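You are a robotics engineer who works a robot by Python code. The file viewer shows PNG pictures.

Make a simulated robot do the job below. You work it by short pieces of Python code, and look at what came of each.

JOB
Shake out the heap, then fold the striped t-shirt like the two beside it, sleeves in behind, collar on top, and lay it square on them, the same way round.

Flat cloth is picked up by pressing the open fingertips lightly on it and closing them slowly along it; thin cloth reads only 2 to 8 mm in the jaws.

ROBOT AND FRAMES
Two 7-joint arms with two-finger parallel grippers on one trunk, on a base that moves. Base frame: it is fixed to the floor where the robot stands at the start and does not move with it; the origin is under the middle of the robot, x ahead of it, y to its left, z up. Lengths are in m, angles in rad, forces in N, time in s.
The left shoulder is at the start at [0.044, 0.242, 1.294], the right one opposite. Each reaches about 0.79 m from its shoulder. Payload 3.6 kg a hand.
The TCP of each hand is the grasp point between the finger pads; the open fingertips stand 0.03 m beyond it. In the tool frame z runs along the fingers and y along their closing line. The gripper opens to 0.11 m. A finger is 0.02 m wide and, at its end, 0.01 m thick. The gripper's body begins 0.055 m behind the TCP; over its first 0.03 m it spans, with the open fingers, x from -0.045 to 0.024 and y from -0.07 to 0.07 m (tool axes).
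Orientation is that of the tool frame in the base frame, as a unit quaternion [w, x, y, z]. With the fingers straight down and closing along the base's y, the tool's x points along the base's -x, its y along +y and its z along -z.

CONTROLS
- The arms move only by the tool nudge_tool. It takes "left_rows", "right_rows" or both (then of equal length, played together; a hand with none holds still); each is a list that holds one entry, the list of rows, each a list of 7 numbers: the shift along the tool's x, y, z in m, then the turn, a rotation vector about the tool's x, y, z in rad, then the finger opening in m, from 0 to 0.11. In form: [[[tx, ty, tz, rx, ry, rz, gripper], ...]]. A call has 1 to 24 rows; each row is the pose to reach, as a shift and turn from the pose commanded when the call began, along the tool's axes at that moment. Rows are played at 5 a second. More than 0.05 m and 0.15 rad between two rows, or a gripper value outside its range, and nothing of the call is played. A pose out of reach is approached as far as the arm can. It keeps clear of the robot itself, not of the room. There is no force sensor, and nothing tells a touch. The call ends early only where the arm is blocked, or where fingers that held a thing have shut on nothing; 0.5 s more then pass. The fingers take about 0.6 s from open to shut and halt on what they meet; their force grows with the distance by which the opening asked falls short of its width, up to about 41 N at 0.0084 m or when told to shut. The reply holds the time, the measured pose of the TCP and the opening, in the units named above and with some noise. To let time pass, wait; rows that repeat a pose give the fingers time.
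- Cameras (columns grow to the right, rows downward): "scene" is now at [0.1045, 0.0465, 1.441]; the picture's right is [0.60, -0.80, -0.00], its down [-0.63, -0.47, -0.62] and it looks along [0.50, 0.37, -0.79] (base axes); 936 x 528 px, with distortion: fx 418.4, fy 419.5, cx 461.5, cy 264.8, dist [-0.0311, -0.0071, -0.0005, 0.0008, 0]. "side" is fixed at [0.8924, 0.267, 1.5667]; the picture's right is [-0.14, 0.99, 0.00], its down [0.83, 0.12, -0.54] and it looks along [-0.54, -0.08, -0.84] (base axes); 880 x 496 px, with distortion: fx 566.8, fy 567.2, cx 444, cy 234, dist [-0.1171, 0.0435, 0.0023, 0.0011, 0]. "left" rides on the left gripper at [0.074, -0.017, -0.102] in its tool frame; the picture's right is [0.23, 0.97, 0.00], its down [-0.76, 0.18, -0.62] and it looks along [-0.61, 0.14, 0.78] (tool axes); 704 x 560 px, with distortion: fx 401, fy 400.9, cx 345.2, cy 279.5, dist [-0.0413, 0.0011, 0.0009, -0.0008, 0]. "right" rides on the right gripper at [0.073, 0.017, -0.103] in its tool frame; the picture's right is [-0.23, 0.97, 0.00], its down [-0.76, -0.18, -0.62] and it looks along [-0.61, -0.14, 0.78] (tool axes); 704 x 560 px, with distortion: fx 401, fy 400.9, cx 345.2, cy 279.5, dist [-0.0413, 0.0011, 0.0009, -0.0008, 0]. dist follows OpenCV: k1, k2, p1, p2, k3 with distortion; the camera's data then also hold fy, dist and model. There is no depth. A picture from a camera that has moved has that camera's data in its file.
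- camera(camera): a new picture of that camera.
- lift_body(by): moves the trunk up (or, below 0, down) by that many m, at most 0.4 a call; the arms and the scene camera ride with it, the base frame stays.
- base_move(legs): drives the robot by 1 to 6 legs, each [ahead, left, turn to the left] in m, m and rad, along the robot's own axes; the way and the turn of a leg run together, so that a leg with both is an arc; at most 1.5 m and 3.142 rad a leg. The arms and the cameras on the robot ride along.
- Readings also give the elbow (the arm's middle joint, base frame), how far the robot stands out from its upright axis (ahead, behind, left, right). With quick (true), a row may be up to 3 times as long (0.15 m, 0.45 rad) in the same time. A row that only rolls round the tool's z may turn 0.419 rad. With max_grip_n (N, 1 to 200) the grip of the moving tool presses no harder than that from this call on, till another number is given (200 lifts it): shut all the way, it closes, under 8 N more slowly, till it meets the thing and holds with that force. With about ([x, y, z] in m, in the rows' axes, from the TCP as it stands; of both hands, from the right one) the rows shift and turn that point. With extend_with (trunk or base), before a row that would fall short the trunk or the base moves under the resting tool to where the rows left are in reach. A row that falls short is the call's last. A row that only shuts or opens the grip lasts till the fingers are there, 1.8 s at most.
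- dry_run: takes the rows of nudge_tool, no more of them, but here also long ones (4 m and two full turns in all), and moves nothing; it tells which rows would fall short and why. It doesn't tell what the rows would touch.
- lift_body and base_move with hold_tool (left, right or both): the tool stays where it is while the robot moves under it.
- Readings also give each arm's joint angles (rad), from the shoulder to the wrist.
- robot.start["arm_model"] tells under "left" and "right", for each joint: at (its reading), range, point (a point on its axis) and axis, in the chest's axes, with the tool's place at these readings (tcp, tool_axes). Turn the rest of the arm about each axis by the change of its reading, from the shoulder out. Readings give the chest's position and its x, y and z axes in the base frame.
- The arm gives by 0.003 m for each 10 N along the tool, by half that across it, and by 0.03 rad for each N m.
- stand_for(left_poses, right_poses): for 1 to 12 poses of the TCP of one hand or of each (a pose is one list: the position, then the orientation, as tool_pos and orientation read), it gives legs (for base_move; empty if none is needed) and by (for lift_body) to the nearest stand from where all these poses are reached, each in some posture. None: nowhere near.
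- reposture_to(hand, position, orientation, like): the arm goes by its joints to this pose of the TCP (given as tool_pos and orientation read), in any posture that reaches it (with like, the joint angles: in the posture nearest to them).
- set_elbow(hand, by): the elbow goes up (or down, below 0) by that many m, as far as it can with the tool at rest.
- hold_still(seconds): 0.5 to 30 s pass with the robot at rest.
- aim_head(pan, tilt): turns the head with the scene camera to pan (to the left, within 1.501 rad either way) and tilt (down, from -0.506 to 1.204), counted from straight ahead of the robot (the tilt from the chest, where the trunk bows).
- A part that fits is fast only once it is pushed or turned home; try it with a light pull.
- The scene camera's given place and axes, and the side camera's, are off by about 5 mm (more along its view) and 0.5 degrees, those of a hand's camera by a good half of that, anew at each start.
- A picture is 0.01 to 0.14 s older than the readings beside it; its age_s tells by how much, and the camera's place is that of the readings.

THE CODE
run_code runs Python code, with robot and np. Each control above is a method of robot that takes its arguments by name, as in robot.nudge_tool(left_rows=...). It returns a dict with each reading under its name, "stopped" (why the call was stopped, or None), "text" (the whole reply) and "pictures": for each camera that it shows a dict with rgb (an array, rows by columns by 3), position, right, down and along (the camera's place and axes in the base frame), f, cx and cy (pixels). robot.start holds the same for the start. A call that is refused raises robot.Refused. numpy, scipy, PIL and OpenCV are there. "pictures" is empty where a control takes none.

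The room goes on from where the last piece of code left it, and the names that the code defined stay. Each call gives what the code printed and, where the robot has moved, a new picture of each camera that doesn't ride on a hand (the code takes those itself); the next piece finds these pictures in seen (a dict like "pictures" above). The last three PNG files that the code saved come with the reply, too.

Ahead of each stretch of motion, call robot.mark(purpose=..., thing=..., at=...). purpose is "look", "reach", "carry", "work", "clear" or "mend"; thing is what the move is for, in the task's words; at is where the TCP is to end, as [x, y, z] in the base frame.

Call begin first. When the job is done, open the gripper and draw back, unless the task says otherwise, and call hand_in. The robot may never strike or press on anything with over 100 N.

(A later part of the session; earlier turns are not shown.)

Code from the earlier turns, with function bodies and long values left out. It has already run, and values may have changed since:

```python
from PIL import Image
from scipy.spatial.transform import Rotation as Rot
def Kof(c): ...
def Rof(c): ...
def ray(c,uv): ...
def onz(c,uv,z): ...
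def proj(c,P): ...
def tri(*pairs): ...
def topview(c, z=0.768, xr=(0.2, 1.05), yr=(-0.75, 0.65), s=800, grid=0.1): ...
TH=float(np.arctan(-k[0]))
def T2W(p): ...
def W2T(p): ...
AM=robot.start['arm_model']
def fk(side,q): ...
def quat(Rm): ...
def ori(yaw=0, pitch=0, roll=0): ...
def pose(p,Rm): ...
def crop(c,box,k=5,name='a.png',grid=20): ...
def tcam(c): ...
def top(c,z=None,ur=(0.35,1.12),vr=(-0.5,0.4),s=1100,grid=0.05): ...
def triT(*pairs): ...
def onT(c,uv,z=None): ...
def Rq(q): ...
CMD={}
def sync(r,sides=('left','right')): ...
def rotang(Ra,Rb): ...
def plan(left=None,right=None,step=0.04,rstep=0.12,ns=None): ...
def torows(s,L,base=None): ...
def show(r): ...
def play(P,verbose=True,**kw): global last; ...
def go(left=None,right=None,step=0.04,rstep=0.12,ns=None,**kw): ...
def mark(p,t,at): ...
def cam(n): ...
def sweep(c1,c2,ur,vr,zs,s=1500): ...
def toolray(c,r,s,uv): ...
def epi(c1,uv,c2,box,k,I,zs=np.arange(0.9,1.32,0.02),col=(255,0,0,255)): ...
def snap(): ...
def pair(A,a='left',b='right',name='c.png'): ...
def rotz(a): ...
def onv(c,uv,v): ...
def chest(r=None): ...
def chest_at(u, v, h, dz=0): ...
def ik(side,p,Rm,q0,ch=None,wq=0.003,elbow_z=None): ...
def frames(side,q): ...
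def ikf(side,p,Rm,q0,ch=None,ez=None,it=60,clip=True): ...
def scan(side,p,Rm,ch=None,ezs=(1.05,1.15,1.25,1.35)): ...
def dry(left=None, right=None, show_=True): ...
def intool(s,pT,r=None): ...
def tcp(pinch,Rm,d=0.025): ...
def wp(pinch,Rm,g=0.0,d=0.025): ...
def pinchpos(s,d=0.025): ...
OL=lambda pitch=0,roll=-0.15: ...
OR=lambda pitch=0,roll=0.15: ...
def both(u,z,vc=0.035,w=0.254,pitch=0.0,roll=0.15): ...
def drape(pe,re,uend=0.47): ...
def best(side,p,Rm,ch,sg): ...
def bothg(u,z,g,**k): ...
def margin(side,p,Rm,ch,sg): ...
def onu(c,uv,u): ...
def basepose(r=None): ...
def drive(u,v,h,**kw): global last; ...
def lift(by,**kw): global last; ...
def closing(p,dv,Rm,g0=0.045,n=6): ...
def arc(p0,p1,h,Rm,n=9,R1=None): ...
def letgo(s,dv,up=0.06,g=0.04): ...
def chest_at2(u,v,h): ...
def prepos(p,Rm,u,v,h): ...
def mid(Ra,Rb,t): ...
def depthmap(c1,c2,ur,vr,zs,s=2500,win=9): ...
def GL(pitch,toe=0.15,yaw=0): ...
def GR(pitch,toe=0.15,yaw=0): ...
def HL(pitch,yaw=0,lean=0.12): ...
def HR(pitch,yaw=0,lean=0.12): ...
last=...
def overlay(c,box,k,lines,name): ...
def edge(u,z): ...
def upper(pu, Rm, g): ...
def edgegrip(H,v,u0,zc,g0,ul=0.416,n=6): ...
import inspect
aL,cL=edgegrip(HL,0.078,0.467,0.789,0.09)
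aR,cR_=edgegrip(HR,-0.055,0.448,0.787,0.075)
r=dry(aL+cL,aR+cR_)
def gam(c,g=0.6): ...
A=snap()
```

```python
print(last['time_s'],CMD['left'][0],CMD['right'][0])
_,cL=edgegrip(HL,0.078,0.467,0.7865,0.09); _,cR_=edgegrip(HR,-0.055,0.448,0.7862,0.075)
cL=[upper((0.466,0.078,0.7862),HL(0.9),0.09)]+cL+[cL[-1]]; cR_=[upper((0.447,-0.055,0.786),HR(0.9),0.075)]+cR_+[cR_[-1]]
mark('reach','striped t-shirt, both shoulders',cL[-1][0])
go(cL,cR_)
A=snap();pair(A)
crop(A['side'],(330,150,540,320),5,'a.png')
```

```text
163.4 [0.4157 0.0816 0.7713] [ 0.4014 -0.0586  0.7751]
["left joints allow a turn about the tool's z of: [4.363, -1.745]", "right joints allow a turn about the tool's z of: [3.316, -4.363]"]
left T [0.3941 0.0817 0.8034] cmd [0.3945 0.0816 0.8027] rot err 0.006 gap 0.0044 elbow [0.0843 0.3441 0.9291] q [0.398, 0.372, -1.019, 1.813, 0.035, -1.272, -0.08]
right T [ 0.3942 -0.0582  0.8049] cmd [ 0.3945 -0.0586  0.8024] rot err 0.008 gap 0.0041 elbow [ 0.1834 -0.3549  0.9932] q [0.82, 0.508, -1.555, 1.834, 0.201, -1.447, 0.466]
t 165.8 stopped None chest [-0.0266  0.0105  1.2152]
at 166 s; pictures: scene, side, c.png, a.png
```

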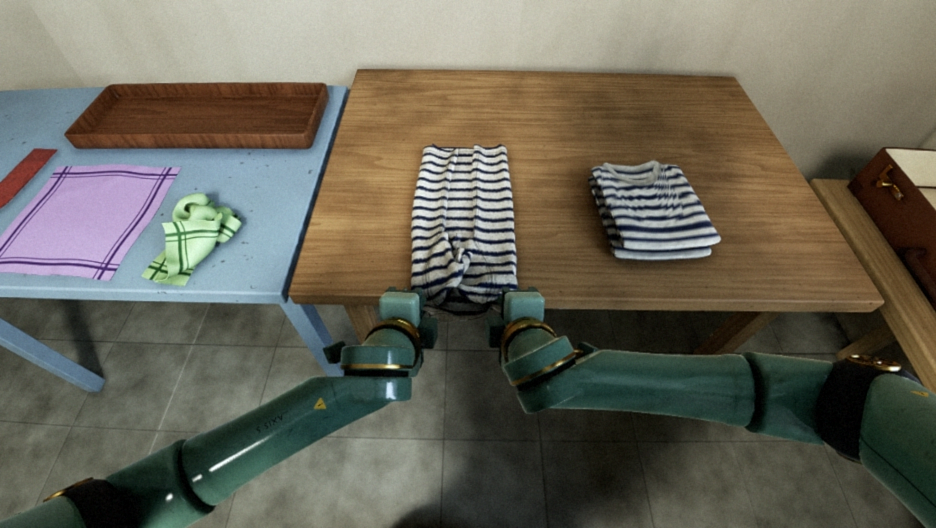

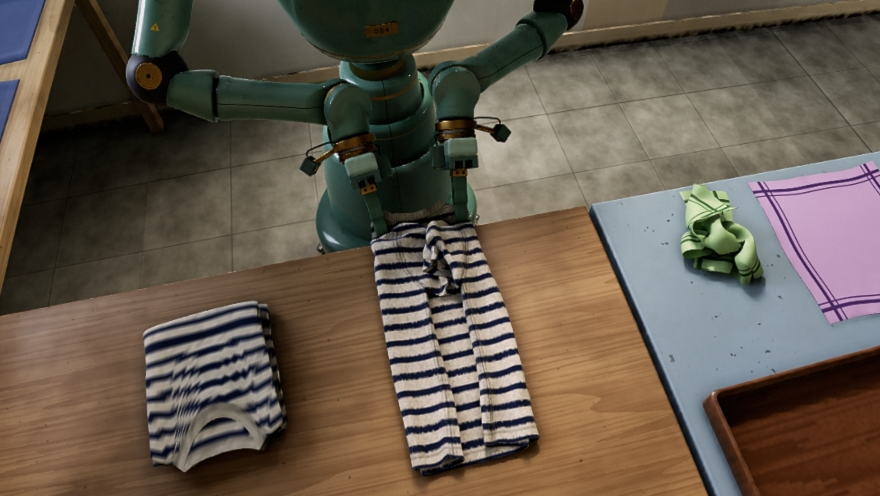

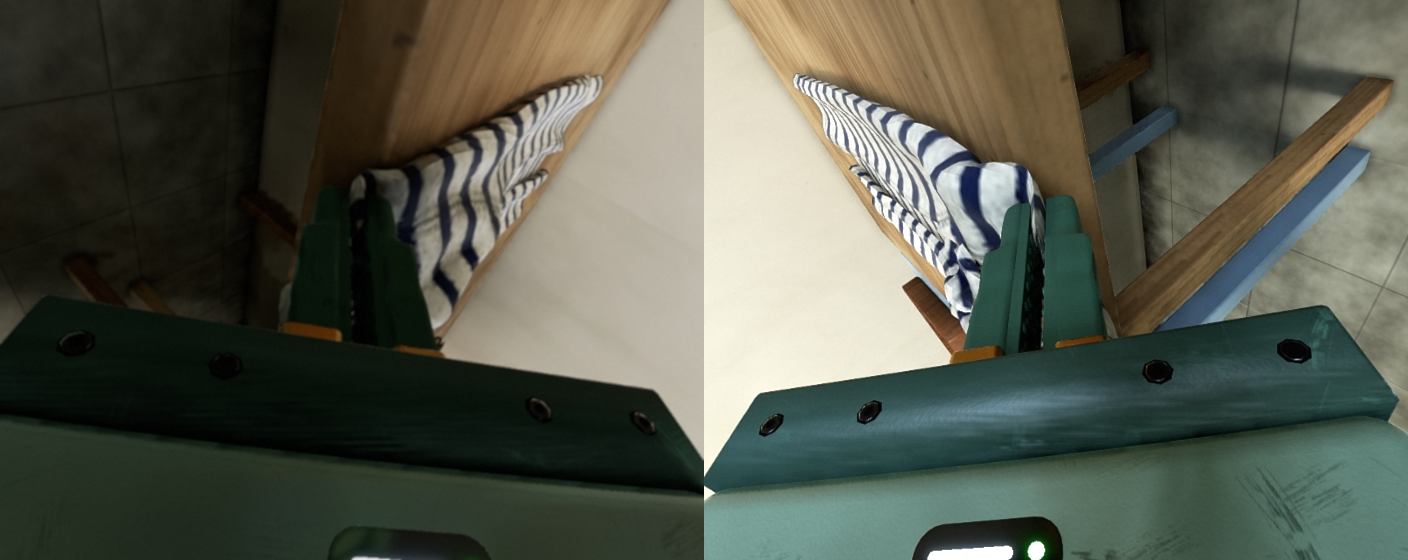

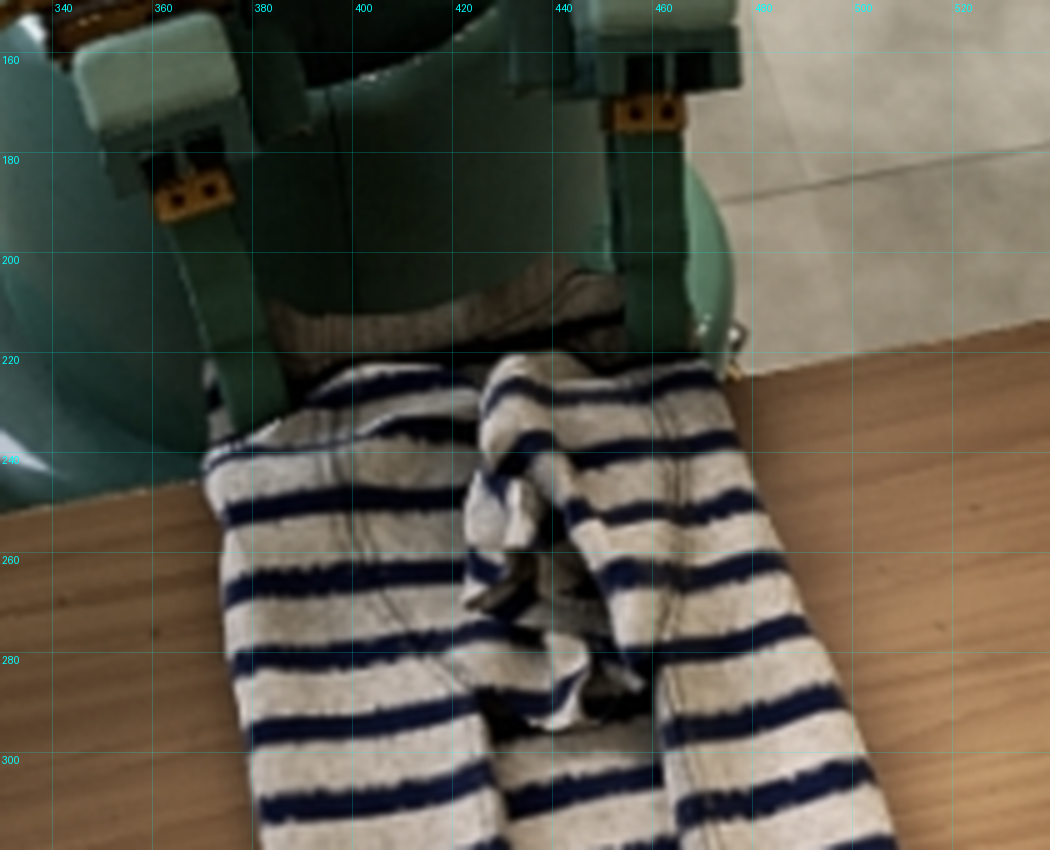

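```python
top(A['side'],0.78,(0.35,0.9),(-0.5,0.2),1600).save('c.png')
SC=np.array([0.616,-0.326]);SA=0.09
def S2T(s,w,z,a=SA,c=SC): return np.array([c[0]+s*np.cos(a)-w*np.sin(a),c[1]+s*np.sin(a)+w*np.cos(a),z])
def both(s,z,pitch,half=0.0665,g=0.0,lean=0.12,a=SA,c=SC,w0=0.0):
    return wp(S2T(s,w0+half,z,a,c),HL(pitch,a,lean),g,0.03),wp(S2T(s,w0-half,z,a,c),HR(pitch,a,lean),g,0.03)
path=[(0.09,1.23,0.6),(0.0,1.11,0.3),(-0.095,1.02,0.0),(0.0,0.95,-0.2),(0.063,0.85,-0.3),(0.063,0.85,-0.5),(0.13,0.86,-0.3)]
for st in [(0.2,-0.25,-0.17),(0.2,-0.3,-0.05),(0.2,-0.36,0.09),(0.17,-0.3,-0.05)]:
    ch=chest_at2(*st);o=[]
    for s,z,p in path:
        l,r_=both(s,z,p)
        o.append((margin('left',l[0],l[1],ch,-1),margin('right',r_[0],r_[1],ch,-1)))
    print(st,o)
```

```text
(0.2, -0.25, -0.17) [(-1, 0.42), (0.37, 0.47), (0.23, 0.29), (0.65, 0.57), (0.78, 0.5), (0.64, -0.16), (0.57, -1)]
(0.2, -0.3, -0.05) [(-1, 0.25), (0.36, 0.41), (0.21, 0.23), (0.68, 0.6), (0.73, 0.62), (0.6, 0.24), (0.46, -1)]
(0.2, -0.36, 0.09) [(-0.09, -0.04), (0.38, 0.38), (0.22, 0.21), (0.64, 0.63), (0.69, 0.69), (0.43, 0.42), (0.22, 0.21)]
(0.17, -0.3, -0.05) [(-1, 0.36), (0.46, 0.52), (0.3, 0.34), (0.67, 0.6), (0.7, 0.41), (0.34, -1), (0.11, -1)]
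at 166 s; pictures: c.png
```

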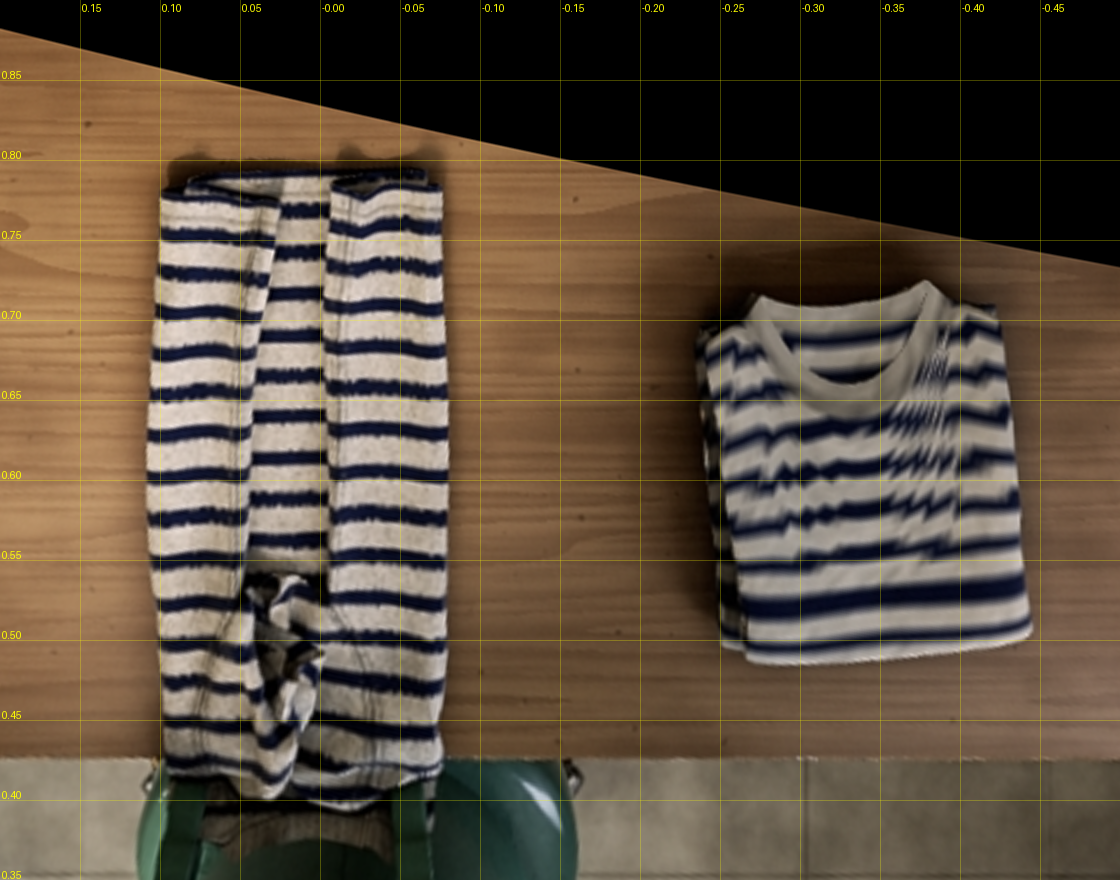

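```python
print(np.array(AM['left']['range']))
for st in [(0.2,-0.25,-0.17),(0.2,-0.3,-0.05),(0.2,-0.33,0.02),(0.2,-0.36,0.09)]:
    ch=chest_at2(*st);o=[]
    for s,z,p in [(0.09,1.22,0.3),(0.09,1.22,0.6),(0.09,1.22,0.8),(0.09,1.22,1.0),(0.09,1.22,1.2),(0.0,1.11,0.6),(0.0,1.11,0.9),(-0.095,1.02,0.3),(-0.095,1.02,-0.2)]:
        l,r_=both(s,z,p)
        o.append((margin('left',l[0],l[1],ch,-1),margin('right',r_[0],r_[1],ch,-1)))
    print(st,o)
ch=chest_at2(0.2,-0.3,-0.05)
for p in (0.6,0.9):
    l,r_=both(0.09,1.22,p);scan('left',l[0],l[1],ch,(1.0,1.1,1.2,1.3,1.4));scan('right',r_[0],r_[1],ch,(1.0,1.1,1.2,1.3,1.4))
```

```text
[[-1.1519  2.9671]
 [-0.4014  2.5656]
 [-2.5656  2.5656]
 [ 0.0349  2.5133]
 [-2.8623  2.8623]
 [-2.8623  2.8623]
 [-3.002   3.002 ]]
(0.2, -0.25, -0.17) [(-1, -1), (-1, 0.5), (-1, 0.54), (-1, 0.38), (0.02, 0.26), (0.08, 0.21), (-1, 0.01), (0.1, 0.04), (0.34, 0.4)]
(0.2, -0.3, -0.05) [(-1, -1), (-1, 0.35), (-0.14, 0.48), (0.07, 0.33), (0.16, 0.21), (0.17, 0.17), (-0.08, -1), (0.04, 0.0), (0.34, 0.39)]
(0.2, -0.33, 0.02) [(-1, -1), (-0.18, 0.24), (0.15, 0.46), (0.29, 0.31), (0.2, 0.2), (0.16, 0.15), (0.0, -1), (0.02, 0.0), (0.35, 0.37)]
(0.2, -0.36, 0.09) [(-1, -1), (0.09, 0.12), (0.32, 0.35), (0.31, 0.31), (0.2, 0.19), (0.16, 0.15), (-1, -1), (0.02, 0.01), (0.36, 0.36)]
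left [ 0.6826 -0.2496  1.2446]
  ez 1.3 elbow [0.56 0.03 1.3 ] [ 1.96  0.45 -1.25  1.92  2.15 -2.25  0.74] [ 1.96  0.45 -1.25  1.92 -2.6   2.24  2.27]
  ez 1.4 elbow [0.51 0.04 1.4 ] [ 2.41  0.48 -1.77  1.92  2.11 -1.63  0.46] [ 2.41  0.48 -1.77  1.92 -2.01  1.63  2.63]
right [ 0.6952 -0.3892  1.2446]
  ez 1.2 elbow [ 0.55 -0.63  1.2 ] [ 1.58  0.28 -0.78  1.85  2.19 -2.68  0.59] [ 1.58  0.28 -0.78  1.85  3.07  2.68  1.47]
  ez 1.3 elbow [ 0.52 -0.68  1.3 ] [ 1.97  0.5  -1.28  1.85  2.03 -1.92  0.23] [ 1.97  0.5  -1.29  1.85 -2.36  1.92  2.13]
  ez 1.4 elbow [ 0.46 -0.68  1.4 ] [ 2.43  0.5  -1.84  1.85  2.08 -1.36 -0.  ] [ 2.43  0.5  -1.84  1.85 -1.82  1.36  2.37]
left [ 0.6761 -0.2502  1.2385]
  ez 1.3 elbow [0.56 0.04 1.3 ] [ 1.97  0.48 -1.34  2.14  1.86 -2.23  0.86] [ 1.98  0.48 -1.34  2.14 -2.88  2.23  2.41]
  ez 1.4 elbow [0.51 0.04 1.4 ] [ 2.42  0.48 -1.8   2.14  1.77 -1.68  0.74] [ 2.42  0.48 -1.8   2.14 -2.39  1.68  2.86]
right [ 0.6887 -0.3898  1.2385]
  ez 1.2 elbow [ 0.54 -0.67  1.2 ] [ 1.59  0.43 -0.94  2.11  1.7  -2.25  0.37] [ 1.59  0.43 -0.94  2.11 -3.06  2.25  1.91]
  ez 1.3 elbow [ 0.5  -0.71  1.3 ] [ 2.    0.59 -1.39  2.11  1.64 -1.74  0.33] [ 2.    0.59 -1.39  2.11 -2.57  1.74  2.4 ]
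  ez 1.4 elbow [ 0.45 -0.7   1.4 ] [ 2.46  0.55 -1.9   2.11  1.6  -1.24  0.3 ] [ 2.46  0.55 -1.9   2.11 -2.23  1.24  2.76]
at 166 s; pictures: none, as the robot has not moved
```

```python
def chest3(u,v,h,z):
    bow=max(0,0.0684+(1.2949-z)*0.685);off=max(0,0.0236+(1.2949-z)*0.26)
    D=rotz(TH+h);return T2W((u,v,0))+D@np.array([off,0,z]),D@Rot.from_rotvec([0,bow,0]).as_matrix()
print(chest3(*basepose(),1.2152),chest())
path=[(0.09,1.22,0.7),(0.0,1.11,0.3),(-0.095,1.02,-0.1),(0.0,0.95,-0.2),(0.063,0.85,-0.15),(0.063,0.85,-0.3),(0.063,0.85,-0.5),(0.12,0.86,-0.2)]
for z in (1.255,1.295,1.375):
  for st in [(0.21,-0.25,-0.17),(0.21,-0.31,-0.03),(0.21,-0.36,0.09)]:
    ch=chest3(*st,z);o=[]
    for s,zz,p in path:
        l,r_=both(s,zz,p)
        o.append((margin('left',l[0],l[1],ch,-1),margin('right',r_[0],r_[1],ch,-1)))
    print(z,st,o)
Image.fromarray(robot.start['pictures']['side']['rgb']).save('a.png')
```

```text
(array([-0.0284, -0.0006,  1.2152]), array([[ 0.9205, -0.3737,  0.1138],
       [ 0.3709,  0.9275,  0.0458],
       [-0.1227,  0.    ,  0.9924]])) (array([-0.0286,  0.0004,  1.2152]), array([[ 0.9227, -0.3683,  0.1142],
       [ 0.3655,  0.9297,  0.0453],
       [-0.1229, -0.0001,  0.9924]]))
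1.255 (0.21, -0.25, -0.17) [(-0.01, 0.56), (0.34, 0.42), (0.29, 0.37), (0.69, 0.7), (0.82, 0.61), (0.76, 0.39), (0.56, -1), (0.68, -0.08)]
1.255 (0.21, -0.31, -0.03) [(0.31, 0.49), (0.32, 0.36), (0.27, 0.3), (0.73, 0.73), (0.78, 0.69), (0.71, 0.57), (0.44, 0.07), (0.58, 0.3)]
1.255 (0.21, -0.36, 0.09) [(0.47, 0.47), (0.35, 0.34), (0.29, 0.28), (0.75, 0.75), (0.73, 0.74), (0.64, 0.66), (0.26, 0.27), (0.43, 0.44)]
1.295 (0.21, -0.25, -0.17) [(0.39, 0.54), (0.35, 0.44), (0.34, 0.42), (0.79, 0.78), (0.76, 0.47), (0.67, 0.06), (0.31, -1), (0.49, -1)]
1.295 (0.21, -0.31, -0.03) [(0.43, 0.48), (0.34, 0.38), (0.33, 0.36), (0.82, 0.81), (0.72, 0.62), (0.58, 0.34), (0.13, -1), (0.35, -0.15)]
1.295 (0.21, -0.36, 0.09) [(0.46, 0.45), (0.36, 0.35), (0.35, 0.34), (0.84, 0.84), (0.66, 0.68), (0.45, 0.46), (-1, -1), (0.14, 0.16)]
1.375 (0.21, -0.25, -0.17) [(0.46, 0.58), (0.44, 0.54), (0.5, 0.59), (0.8, 0.67), (0.41, -1), (0.04, -1), (-1, -1), (-1, -1)]
1.375 (0.21, -0.31, -0.03) [(0.45, 0.51), (0.43, 0.47), (0.49, 0.52), (0.78, 0.73), (0.32, -0.07), (-1, -1), (-1, -1), (-1, -1)]
1.375 (0.21, -0.36, 0.09) [(0.49, 0.48), (0.45, 0.44), (0.51, 0.5), (0.75, 0.76), (0.14, 0.16), (-1, -1), (-1, -1), (-1, -1)]
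at 166 s; pictures: a.png
```

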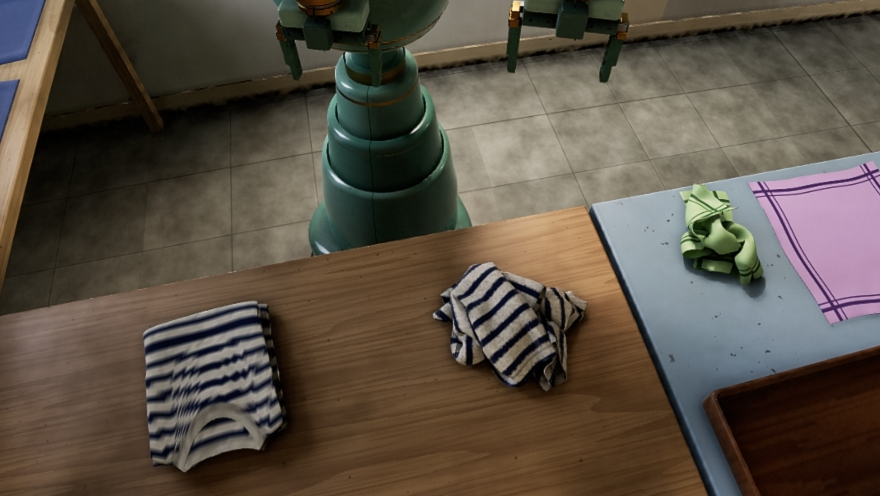

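```python
ST=(0.21,-0.345,0.05)
l,r_=both(0.10,1.235,0.75)
pl,Rl=prepos(l[0],l[1],*ST);pr,Rr=prepos(r_[0],r_[1],*ST);print(pl,pr)
mark('carry','striped t-shirt',pl)
lift(0.05)
midL=wp((0.485,0.081,1.0),HL(0.8,0.02),0.0,0.03);midR=wp((0.488,-0.052,1.0),HR(0.8,0.02),0.0,0.03)
m2L=wp((0.475,0.085,1.14),HL(0.78,0.045),0.0,0.03);m2R=wp((0.481,-0.048,1.14),HR(0.78,0.045),0.0,0.03)
LL=[midL,m2L,(pl,Rl,0.0)];RR=[midR,m2R,(pr,Rr,0.0)]
r=dry(LL,RR)
if 'every row' in r['text']:
    go(LL,RR,step=0.03)
    A=snap();pair(A)
```

```text
[0.4106 0.0906 1.2568] [ 0.4191 -0.0493  1.2568]
left T [0.3951 0.082  0.8513] cmd [0.3951 0.082  0.8513] rot err 0.000 gap 0.0041 elbow [0.0378 0.3054 0.9619] q [0.222, 0.236, -0.784, 1.763, -0.024, -1.15, -0.368]
right T [ 0.3954 -0.0594  0.8512] cmd [ 0.3954 -0.0594  0.8512] rot err 0.000 gap 0.0037 elbow [ 0.0831 -0.3201  0.9812] q [0.363, 0.37, -0.988, 1.78, 0.035, -1.255, -0.093]
t 167.0 stopped None chest [-0.0392  0.0102  1.2663]
[[0.9262, 0.3669, -0.0864], [-0.3683, 0.9297, 0.0], [0.0803, 0.0318, 0.9963]]
every row is in reach
["left joints allow a turn about the tool's z of: [3.84, -2.443]", "right joints allow a turn about the tool's z of: [2.443, -3.665]"]
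left T [0.4111 0.0904 1.2585] cmd [0.4106 0.0906 1.2568] rot err 0.003 gap 0.0041 elbow [0.2675 0.368  1.276 ] q [1.653, 0.449, -1.105, 2.046, 1.85, -2.306, 0.642]
right T [ 0.4196 -0.0494  1.2572] cmd [ 0.4191 -0.0493  1.2568] rot err 0.005 gap 0.0037 elbow [ 0.2839 -0.295   1.2018] q [1.384, 0.286, -0.798, 2.03, 1.895, -2.667, 0.62]
t 172.6 stopped None chest [-0.0391  0.0103  1.266 ]
at 174 s; pictures: scene, side, c.png
```

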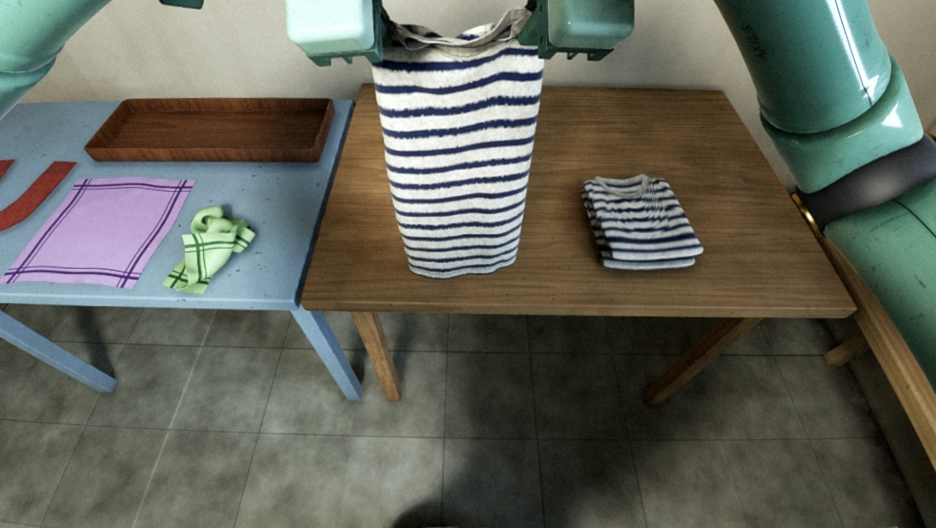

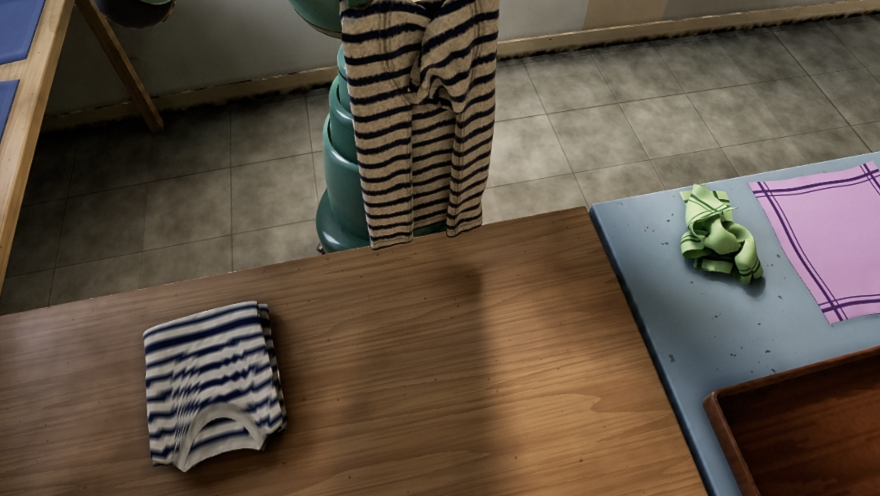

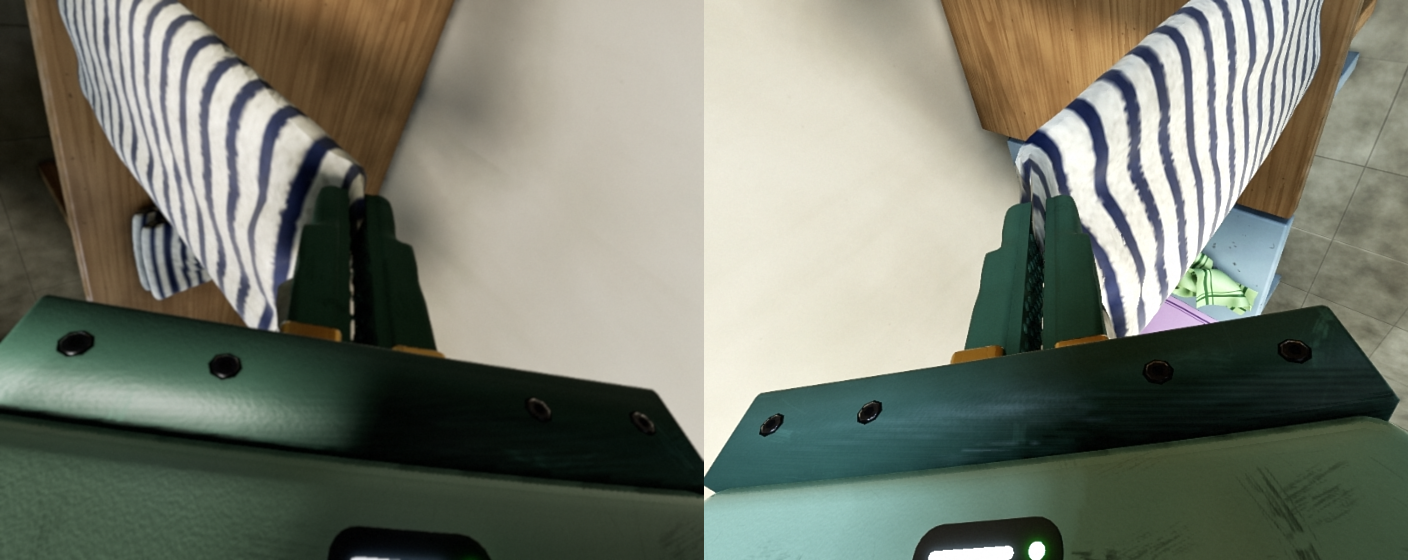

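```python
A=snap()
crop(A['side'],(330,0,520,270),4,'a.png');crop(A['scene'],(360,0,560,300),4,'b.png')
crop(A['side'],(355,195,505,265),8,'c.png',10)
```

```text
at 174 s; pictures: a.png, b.png, c.png
```

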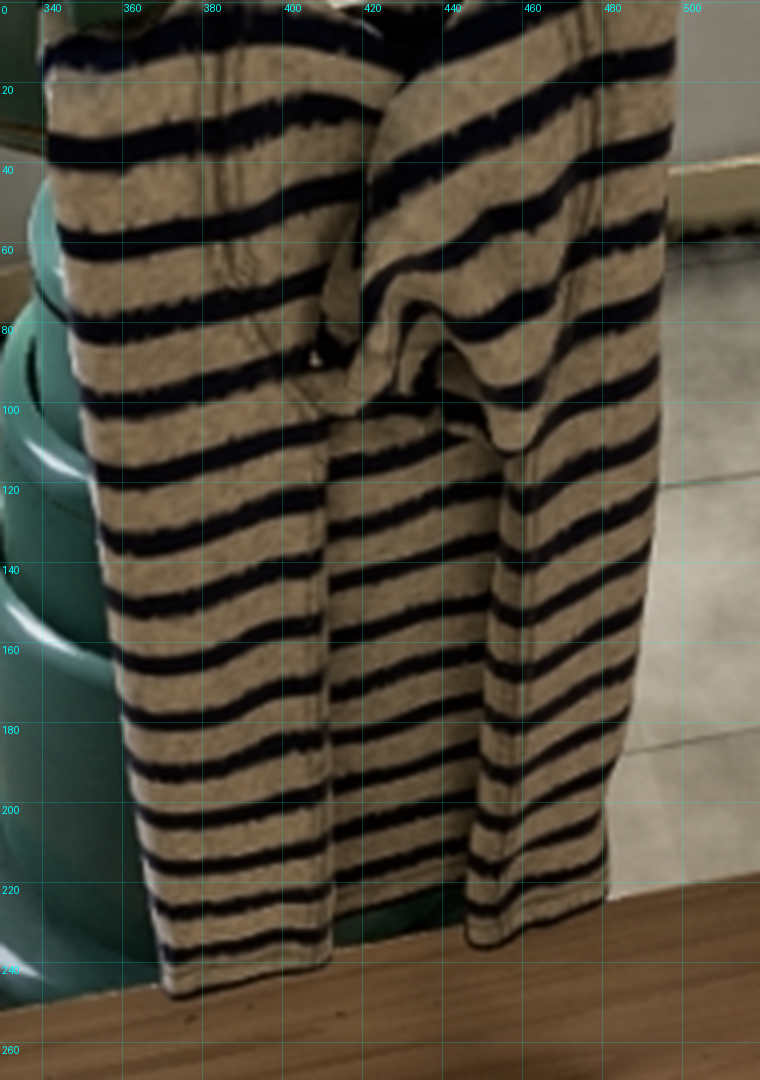

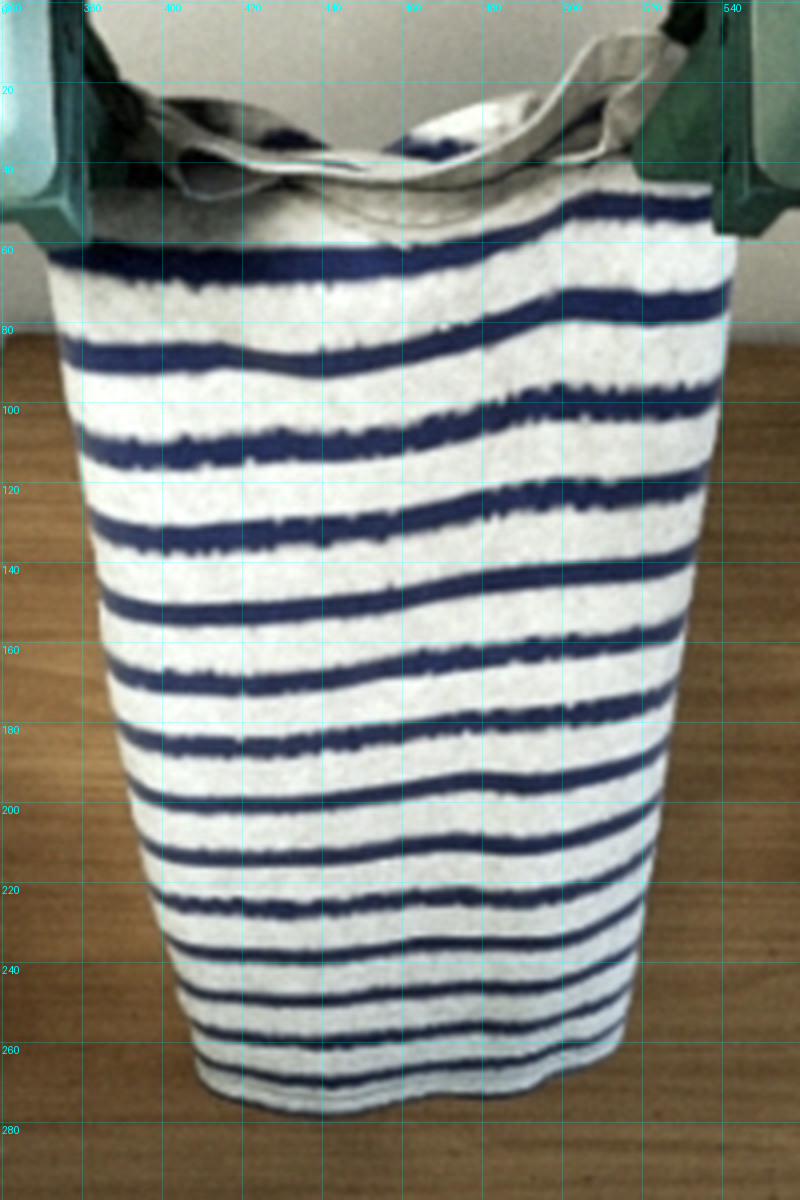

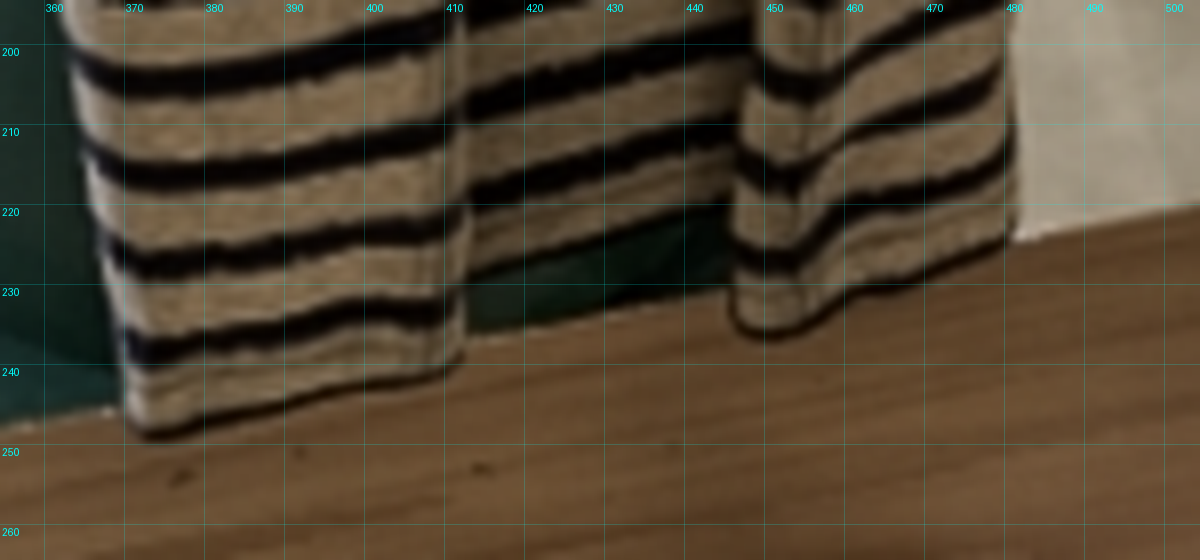

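```python
print(triT((A['side'],(480.5,224)),(A['scene'],(409,269))))
print(triT((A['side'],(370.5,246)),(A['scene'],(514.5,259))))
print(onT(A['side'],[(451,236.5),(411,241),(430,225)],0.85))
print(onT(A['scene'],[(440,279),(480,274),(500,268)],0.85))
crop(A['side'],(130,285,300,485),5,'a.png',10);crop(A['scene'],(570,160,720,280),7,'b.png',10)
```

```text
(array([0.4567, 0.1026, 0.8299]), array([0.0039, 0.0039]))
(array([ 0.4696, -0.0731,  0.8453]), array([0.0028, 0.0028]))
[[ 0.4821  0.045   0.85  ]
 [ 0.4768 -0.0152  0.85  ]
 [ 0.4548  0.0185  0.85  ]]
[[ 0.4247  0.0519  0.85  ]
 [ 0.4354 -0.0122  0.85  ]
 [ 0.4477 -0.0449  0.85  ]]
at 174 s; pictures: a.png, b.png
```

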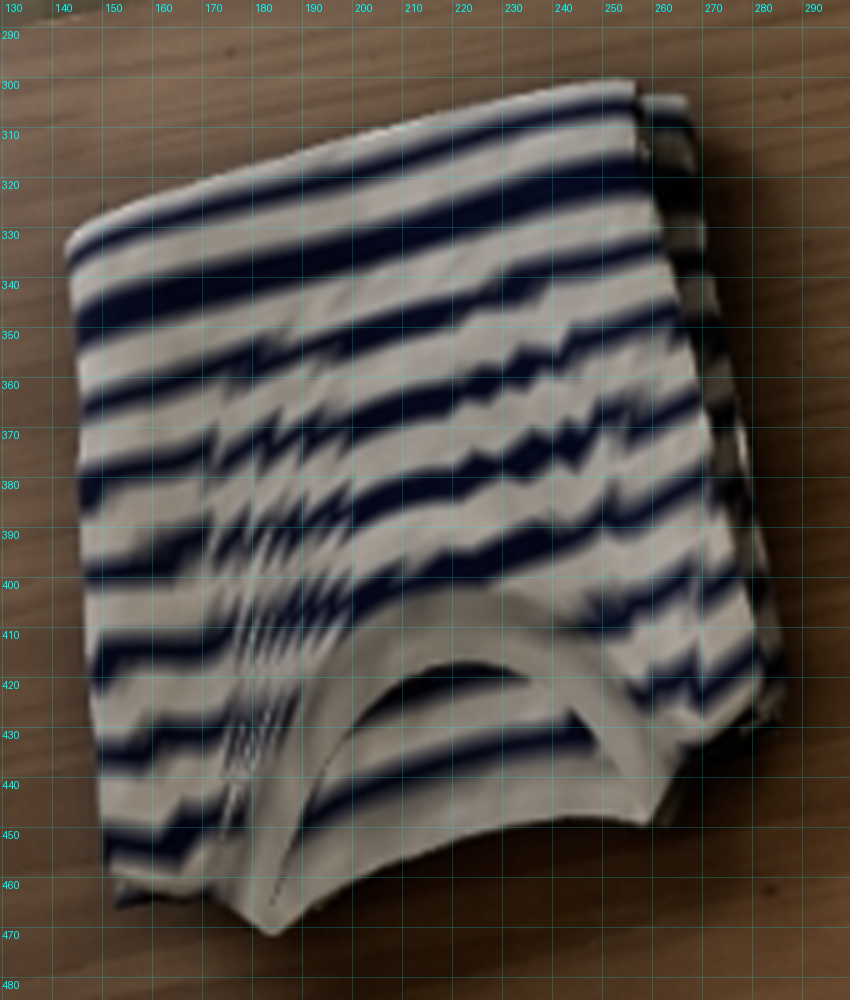

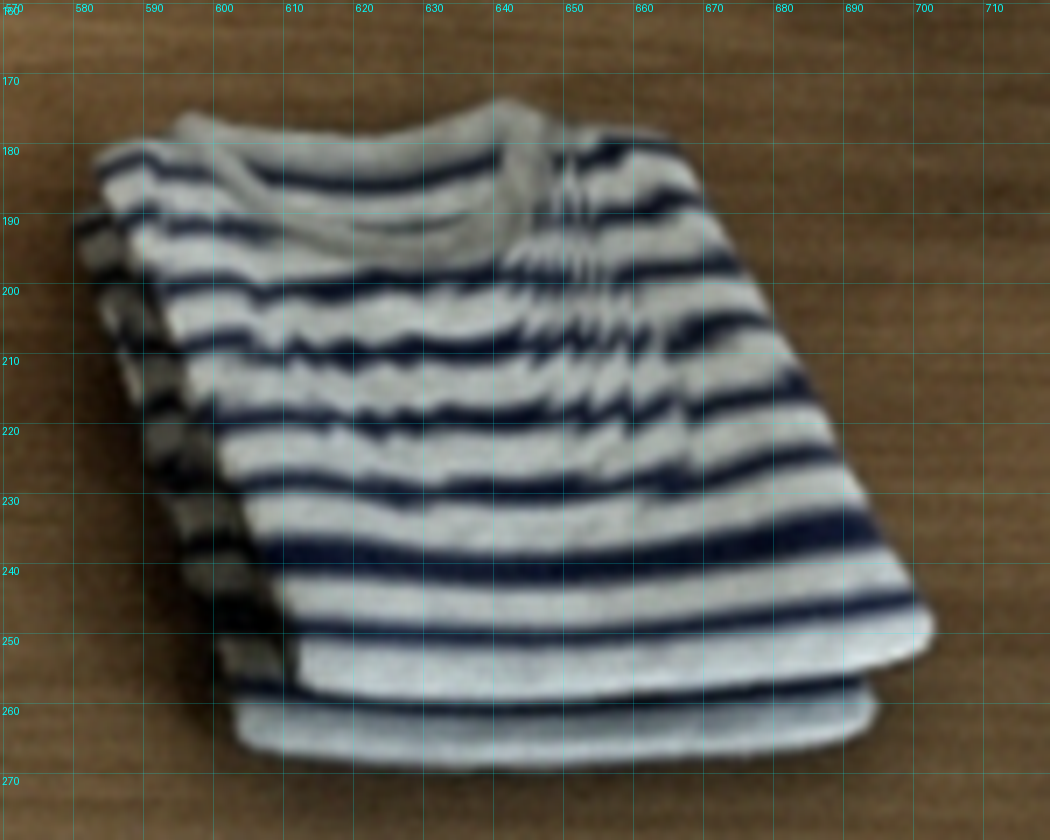

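```python
print(last['time_s'],np.round(basepose(),3))
l,r_=both(0.10,1.235,0.75)
mark('carry','striped t-shirt',l[0])
r=drive(*ST);show(r);print(r['text'].split('\n')[0])
A=snap();pair(A)
```

```text
172.6 [-0.071  0.009  0.021]
base [ 0.206 -0.34   0.053] None
left T [ 0.6842 -0.2425  1.2582] cmd [ 0.6842 -0.2425  1.2582] rot err 0.000 gap 0.0041 elbow [0.531  0.0299 1.2762] q [1.653, 0.449, -1.107, 2.047, 1.85, -2.306, 0.644]
right T [ 0.6979 -0.3818  1.2572] cmd [ 0.6979 -0.3818  1.2572] rot err 0.000 gap 0.0037 elbow [ 0.5713 -0.6323  1.2041] q [1.389, 0.29, -0.801, 2.025, 1.904, -2.663, 0.623]
t 177.7 stopped None chest [ 0.2376 -0.3384  1.2658]
time_s: 177.7
at 179 s; pictures: scene, side, c.png
```

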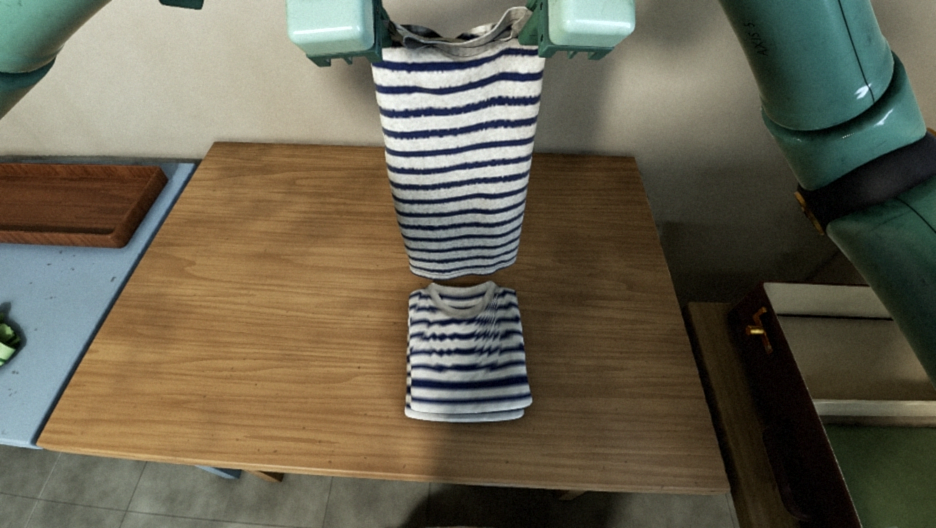

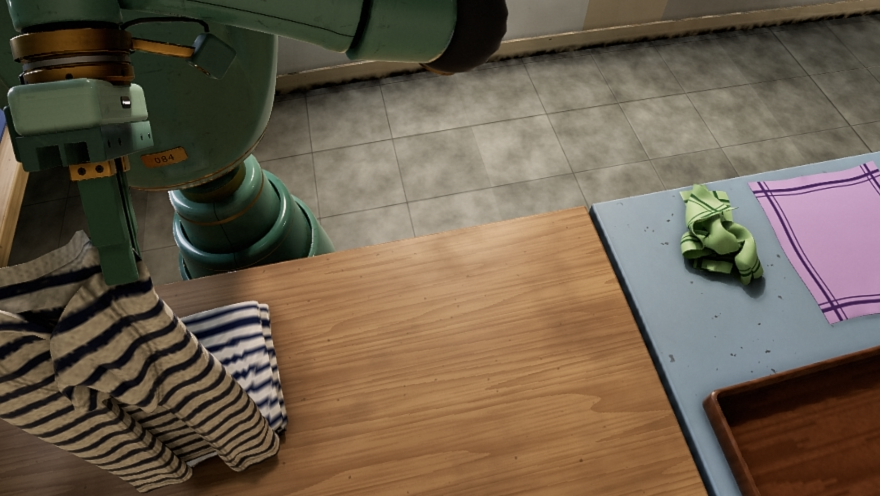

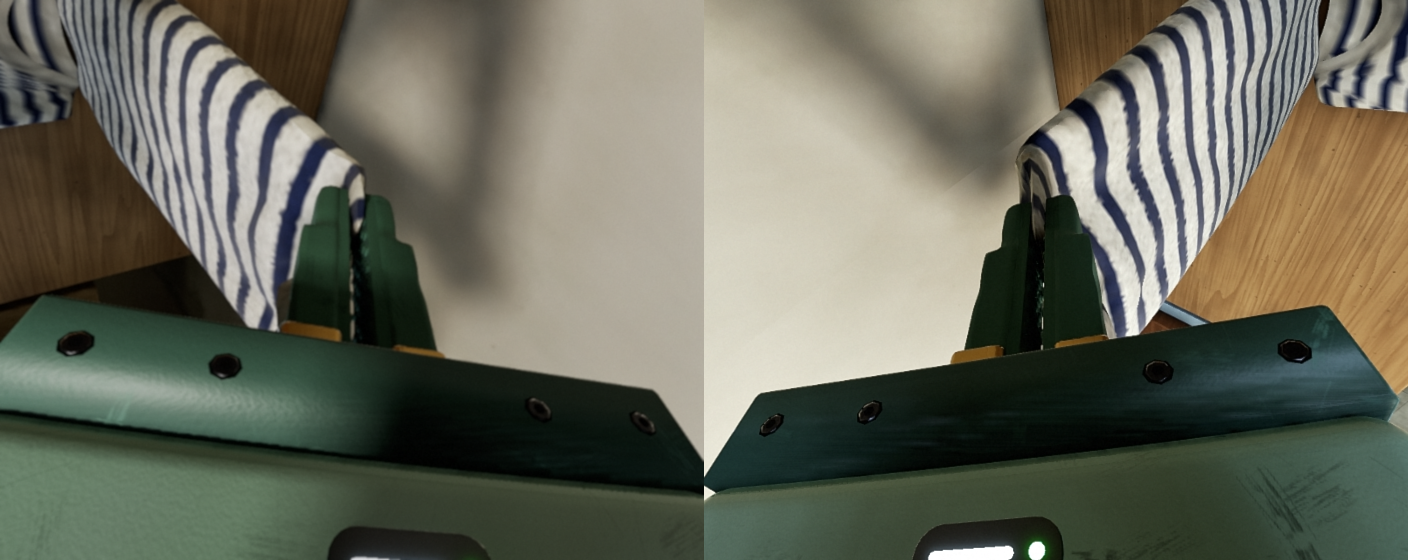

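```python
B=snap()
crop(B['scene'],(385,245,550,430),6,'a.png',10);crop(B['side'],(110,380,310,496),6,'b.png',10)
I=Image.new('RGB',(1320,900));I.paste(crop(gam(B['left']),(0,0,110,150),6,None,10),(0,0));I.paste(crop(B['right'],(594,0,704,150),6,None,10),(660,0));I.save('c.png')
```

```text
at 179 s; pictures: a.png, b.png, c.png
```

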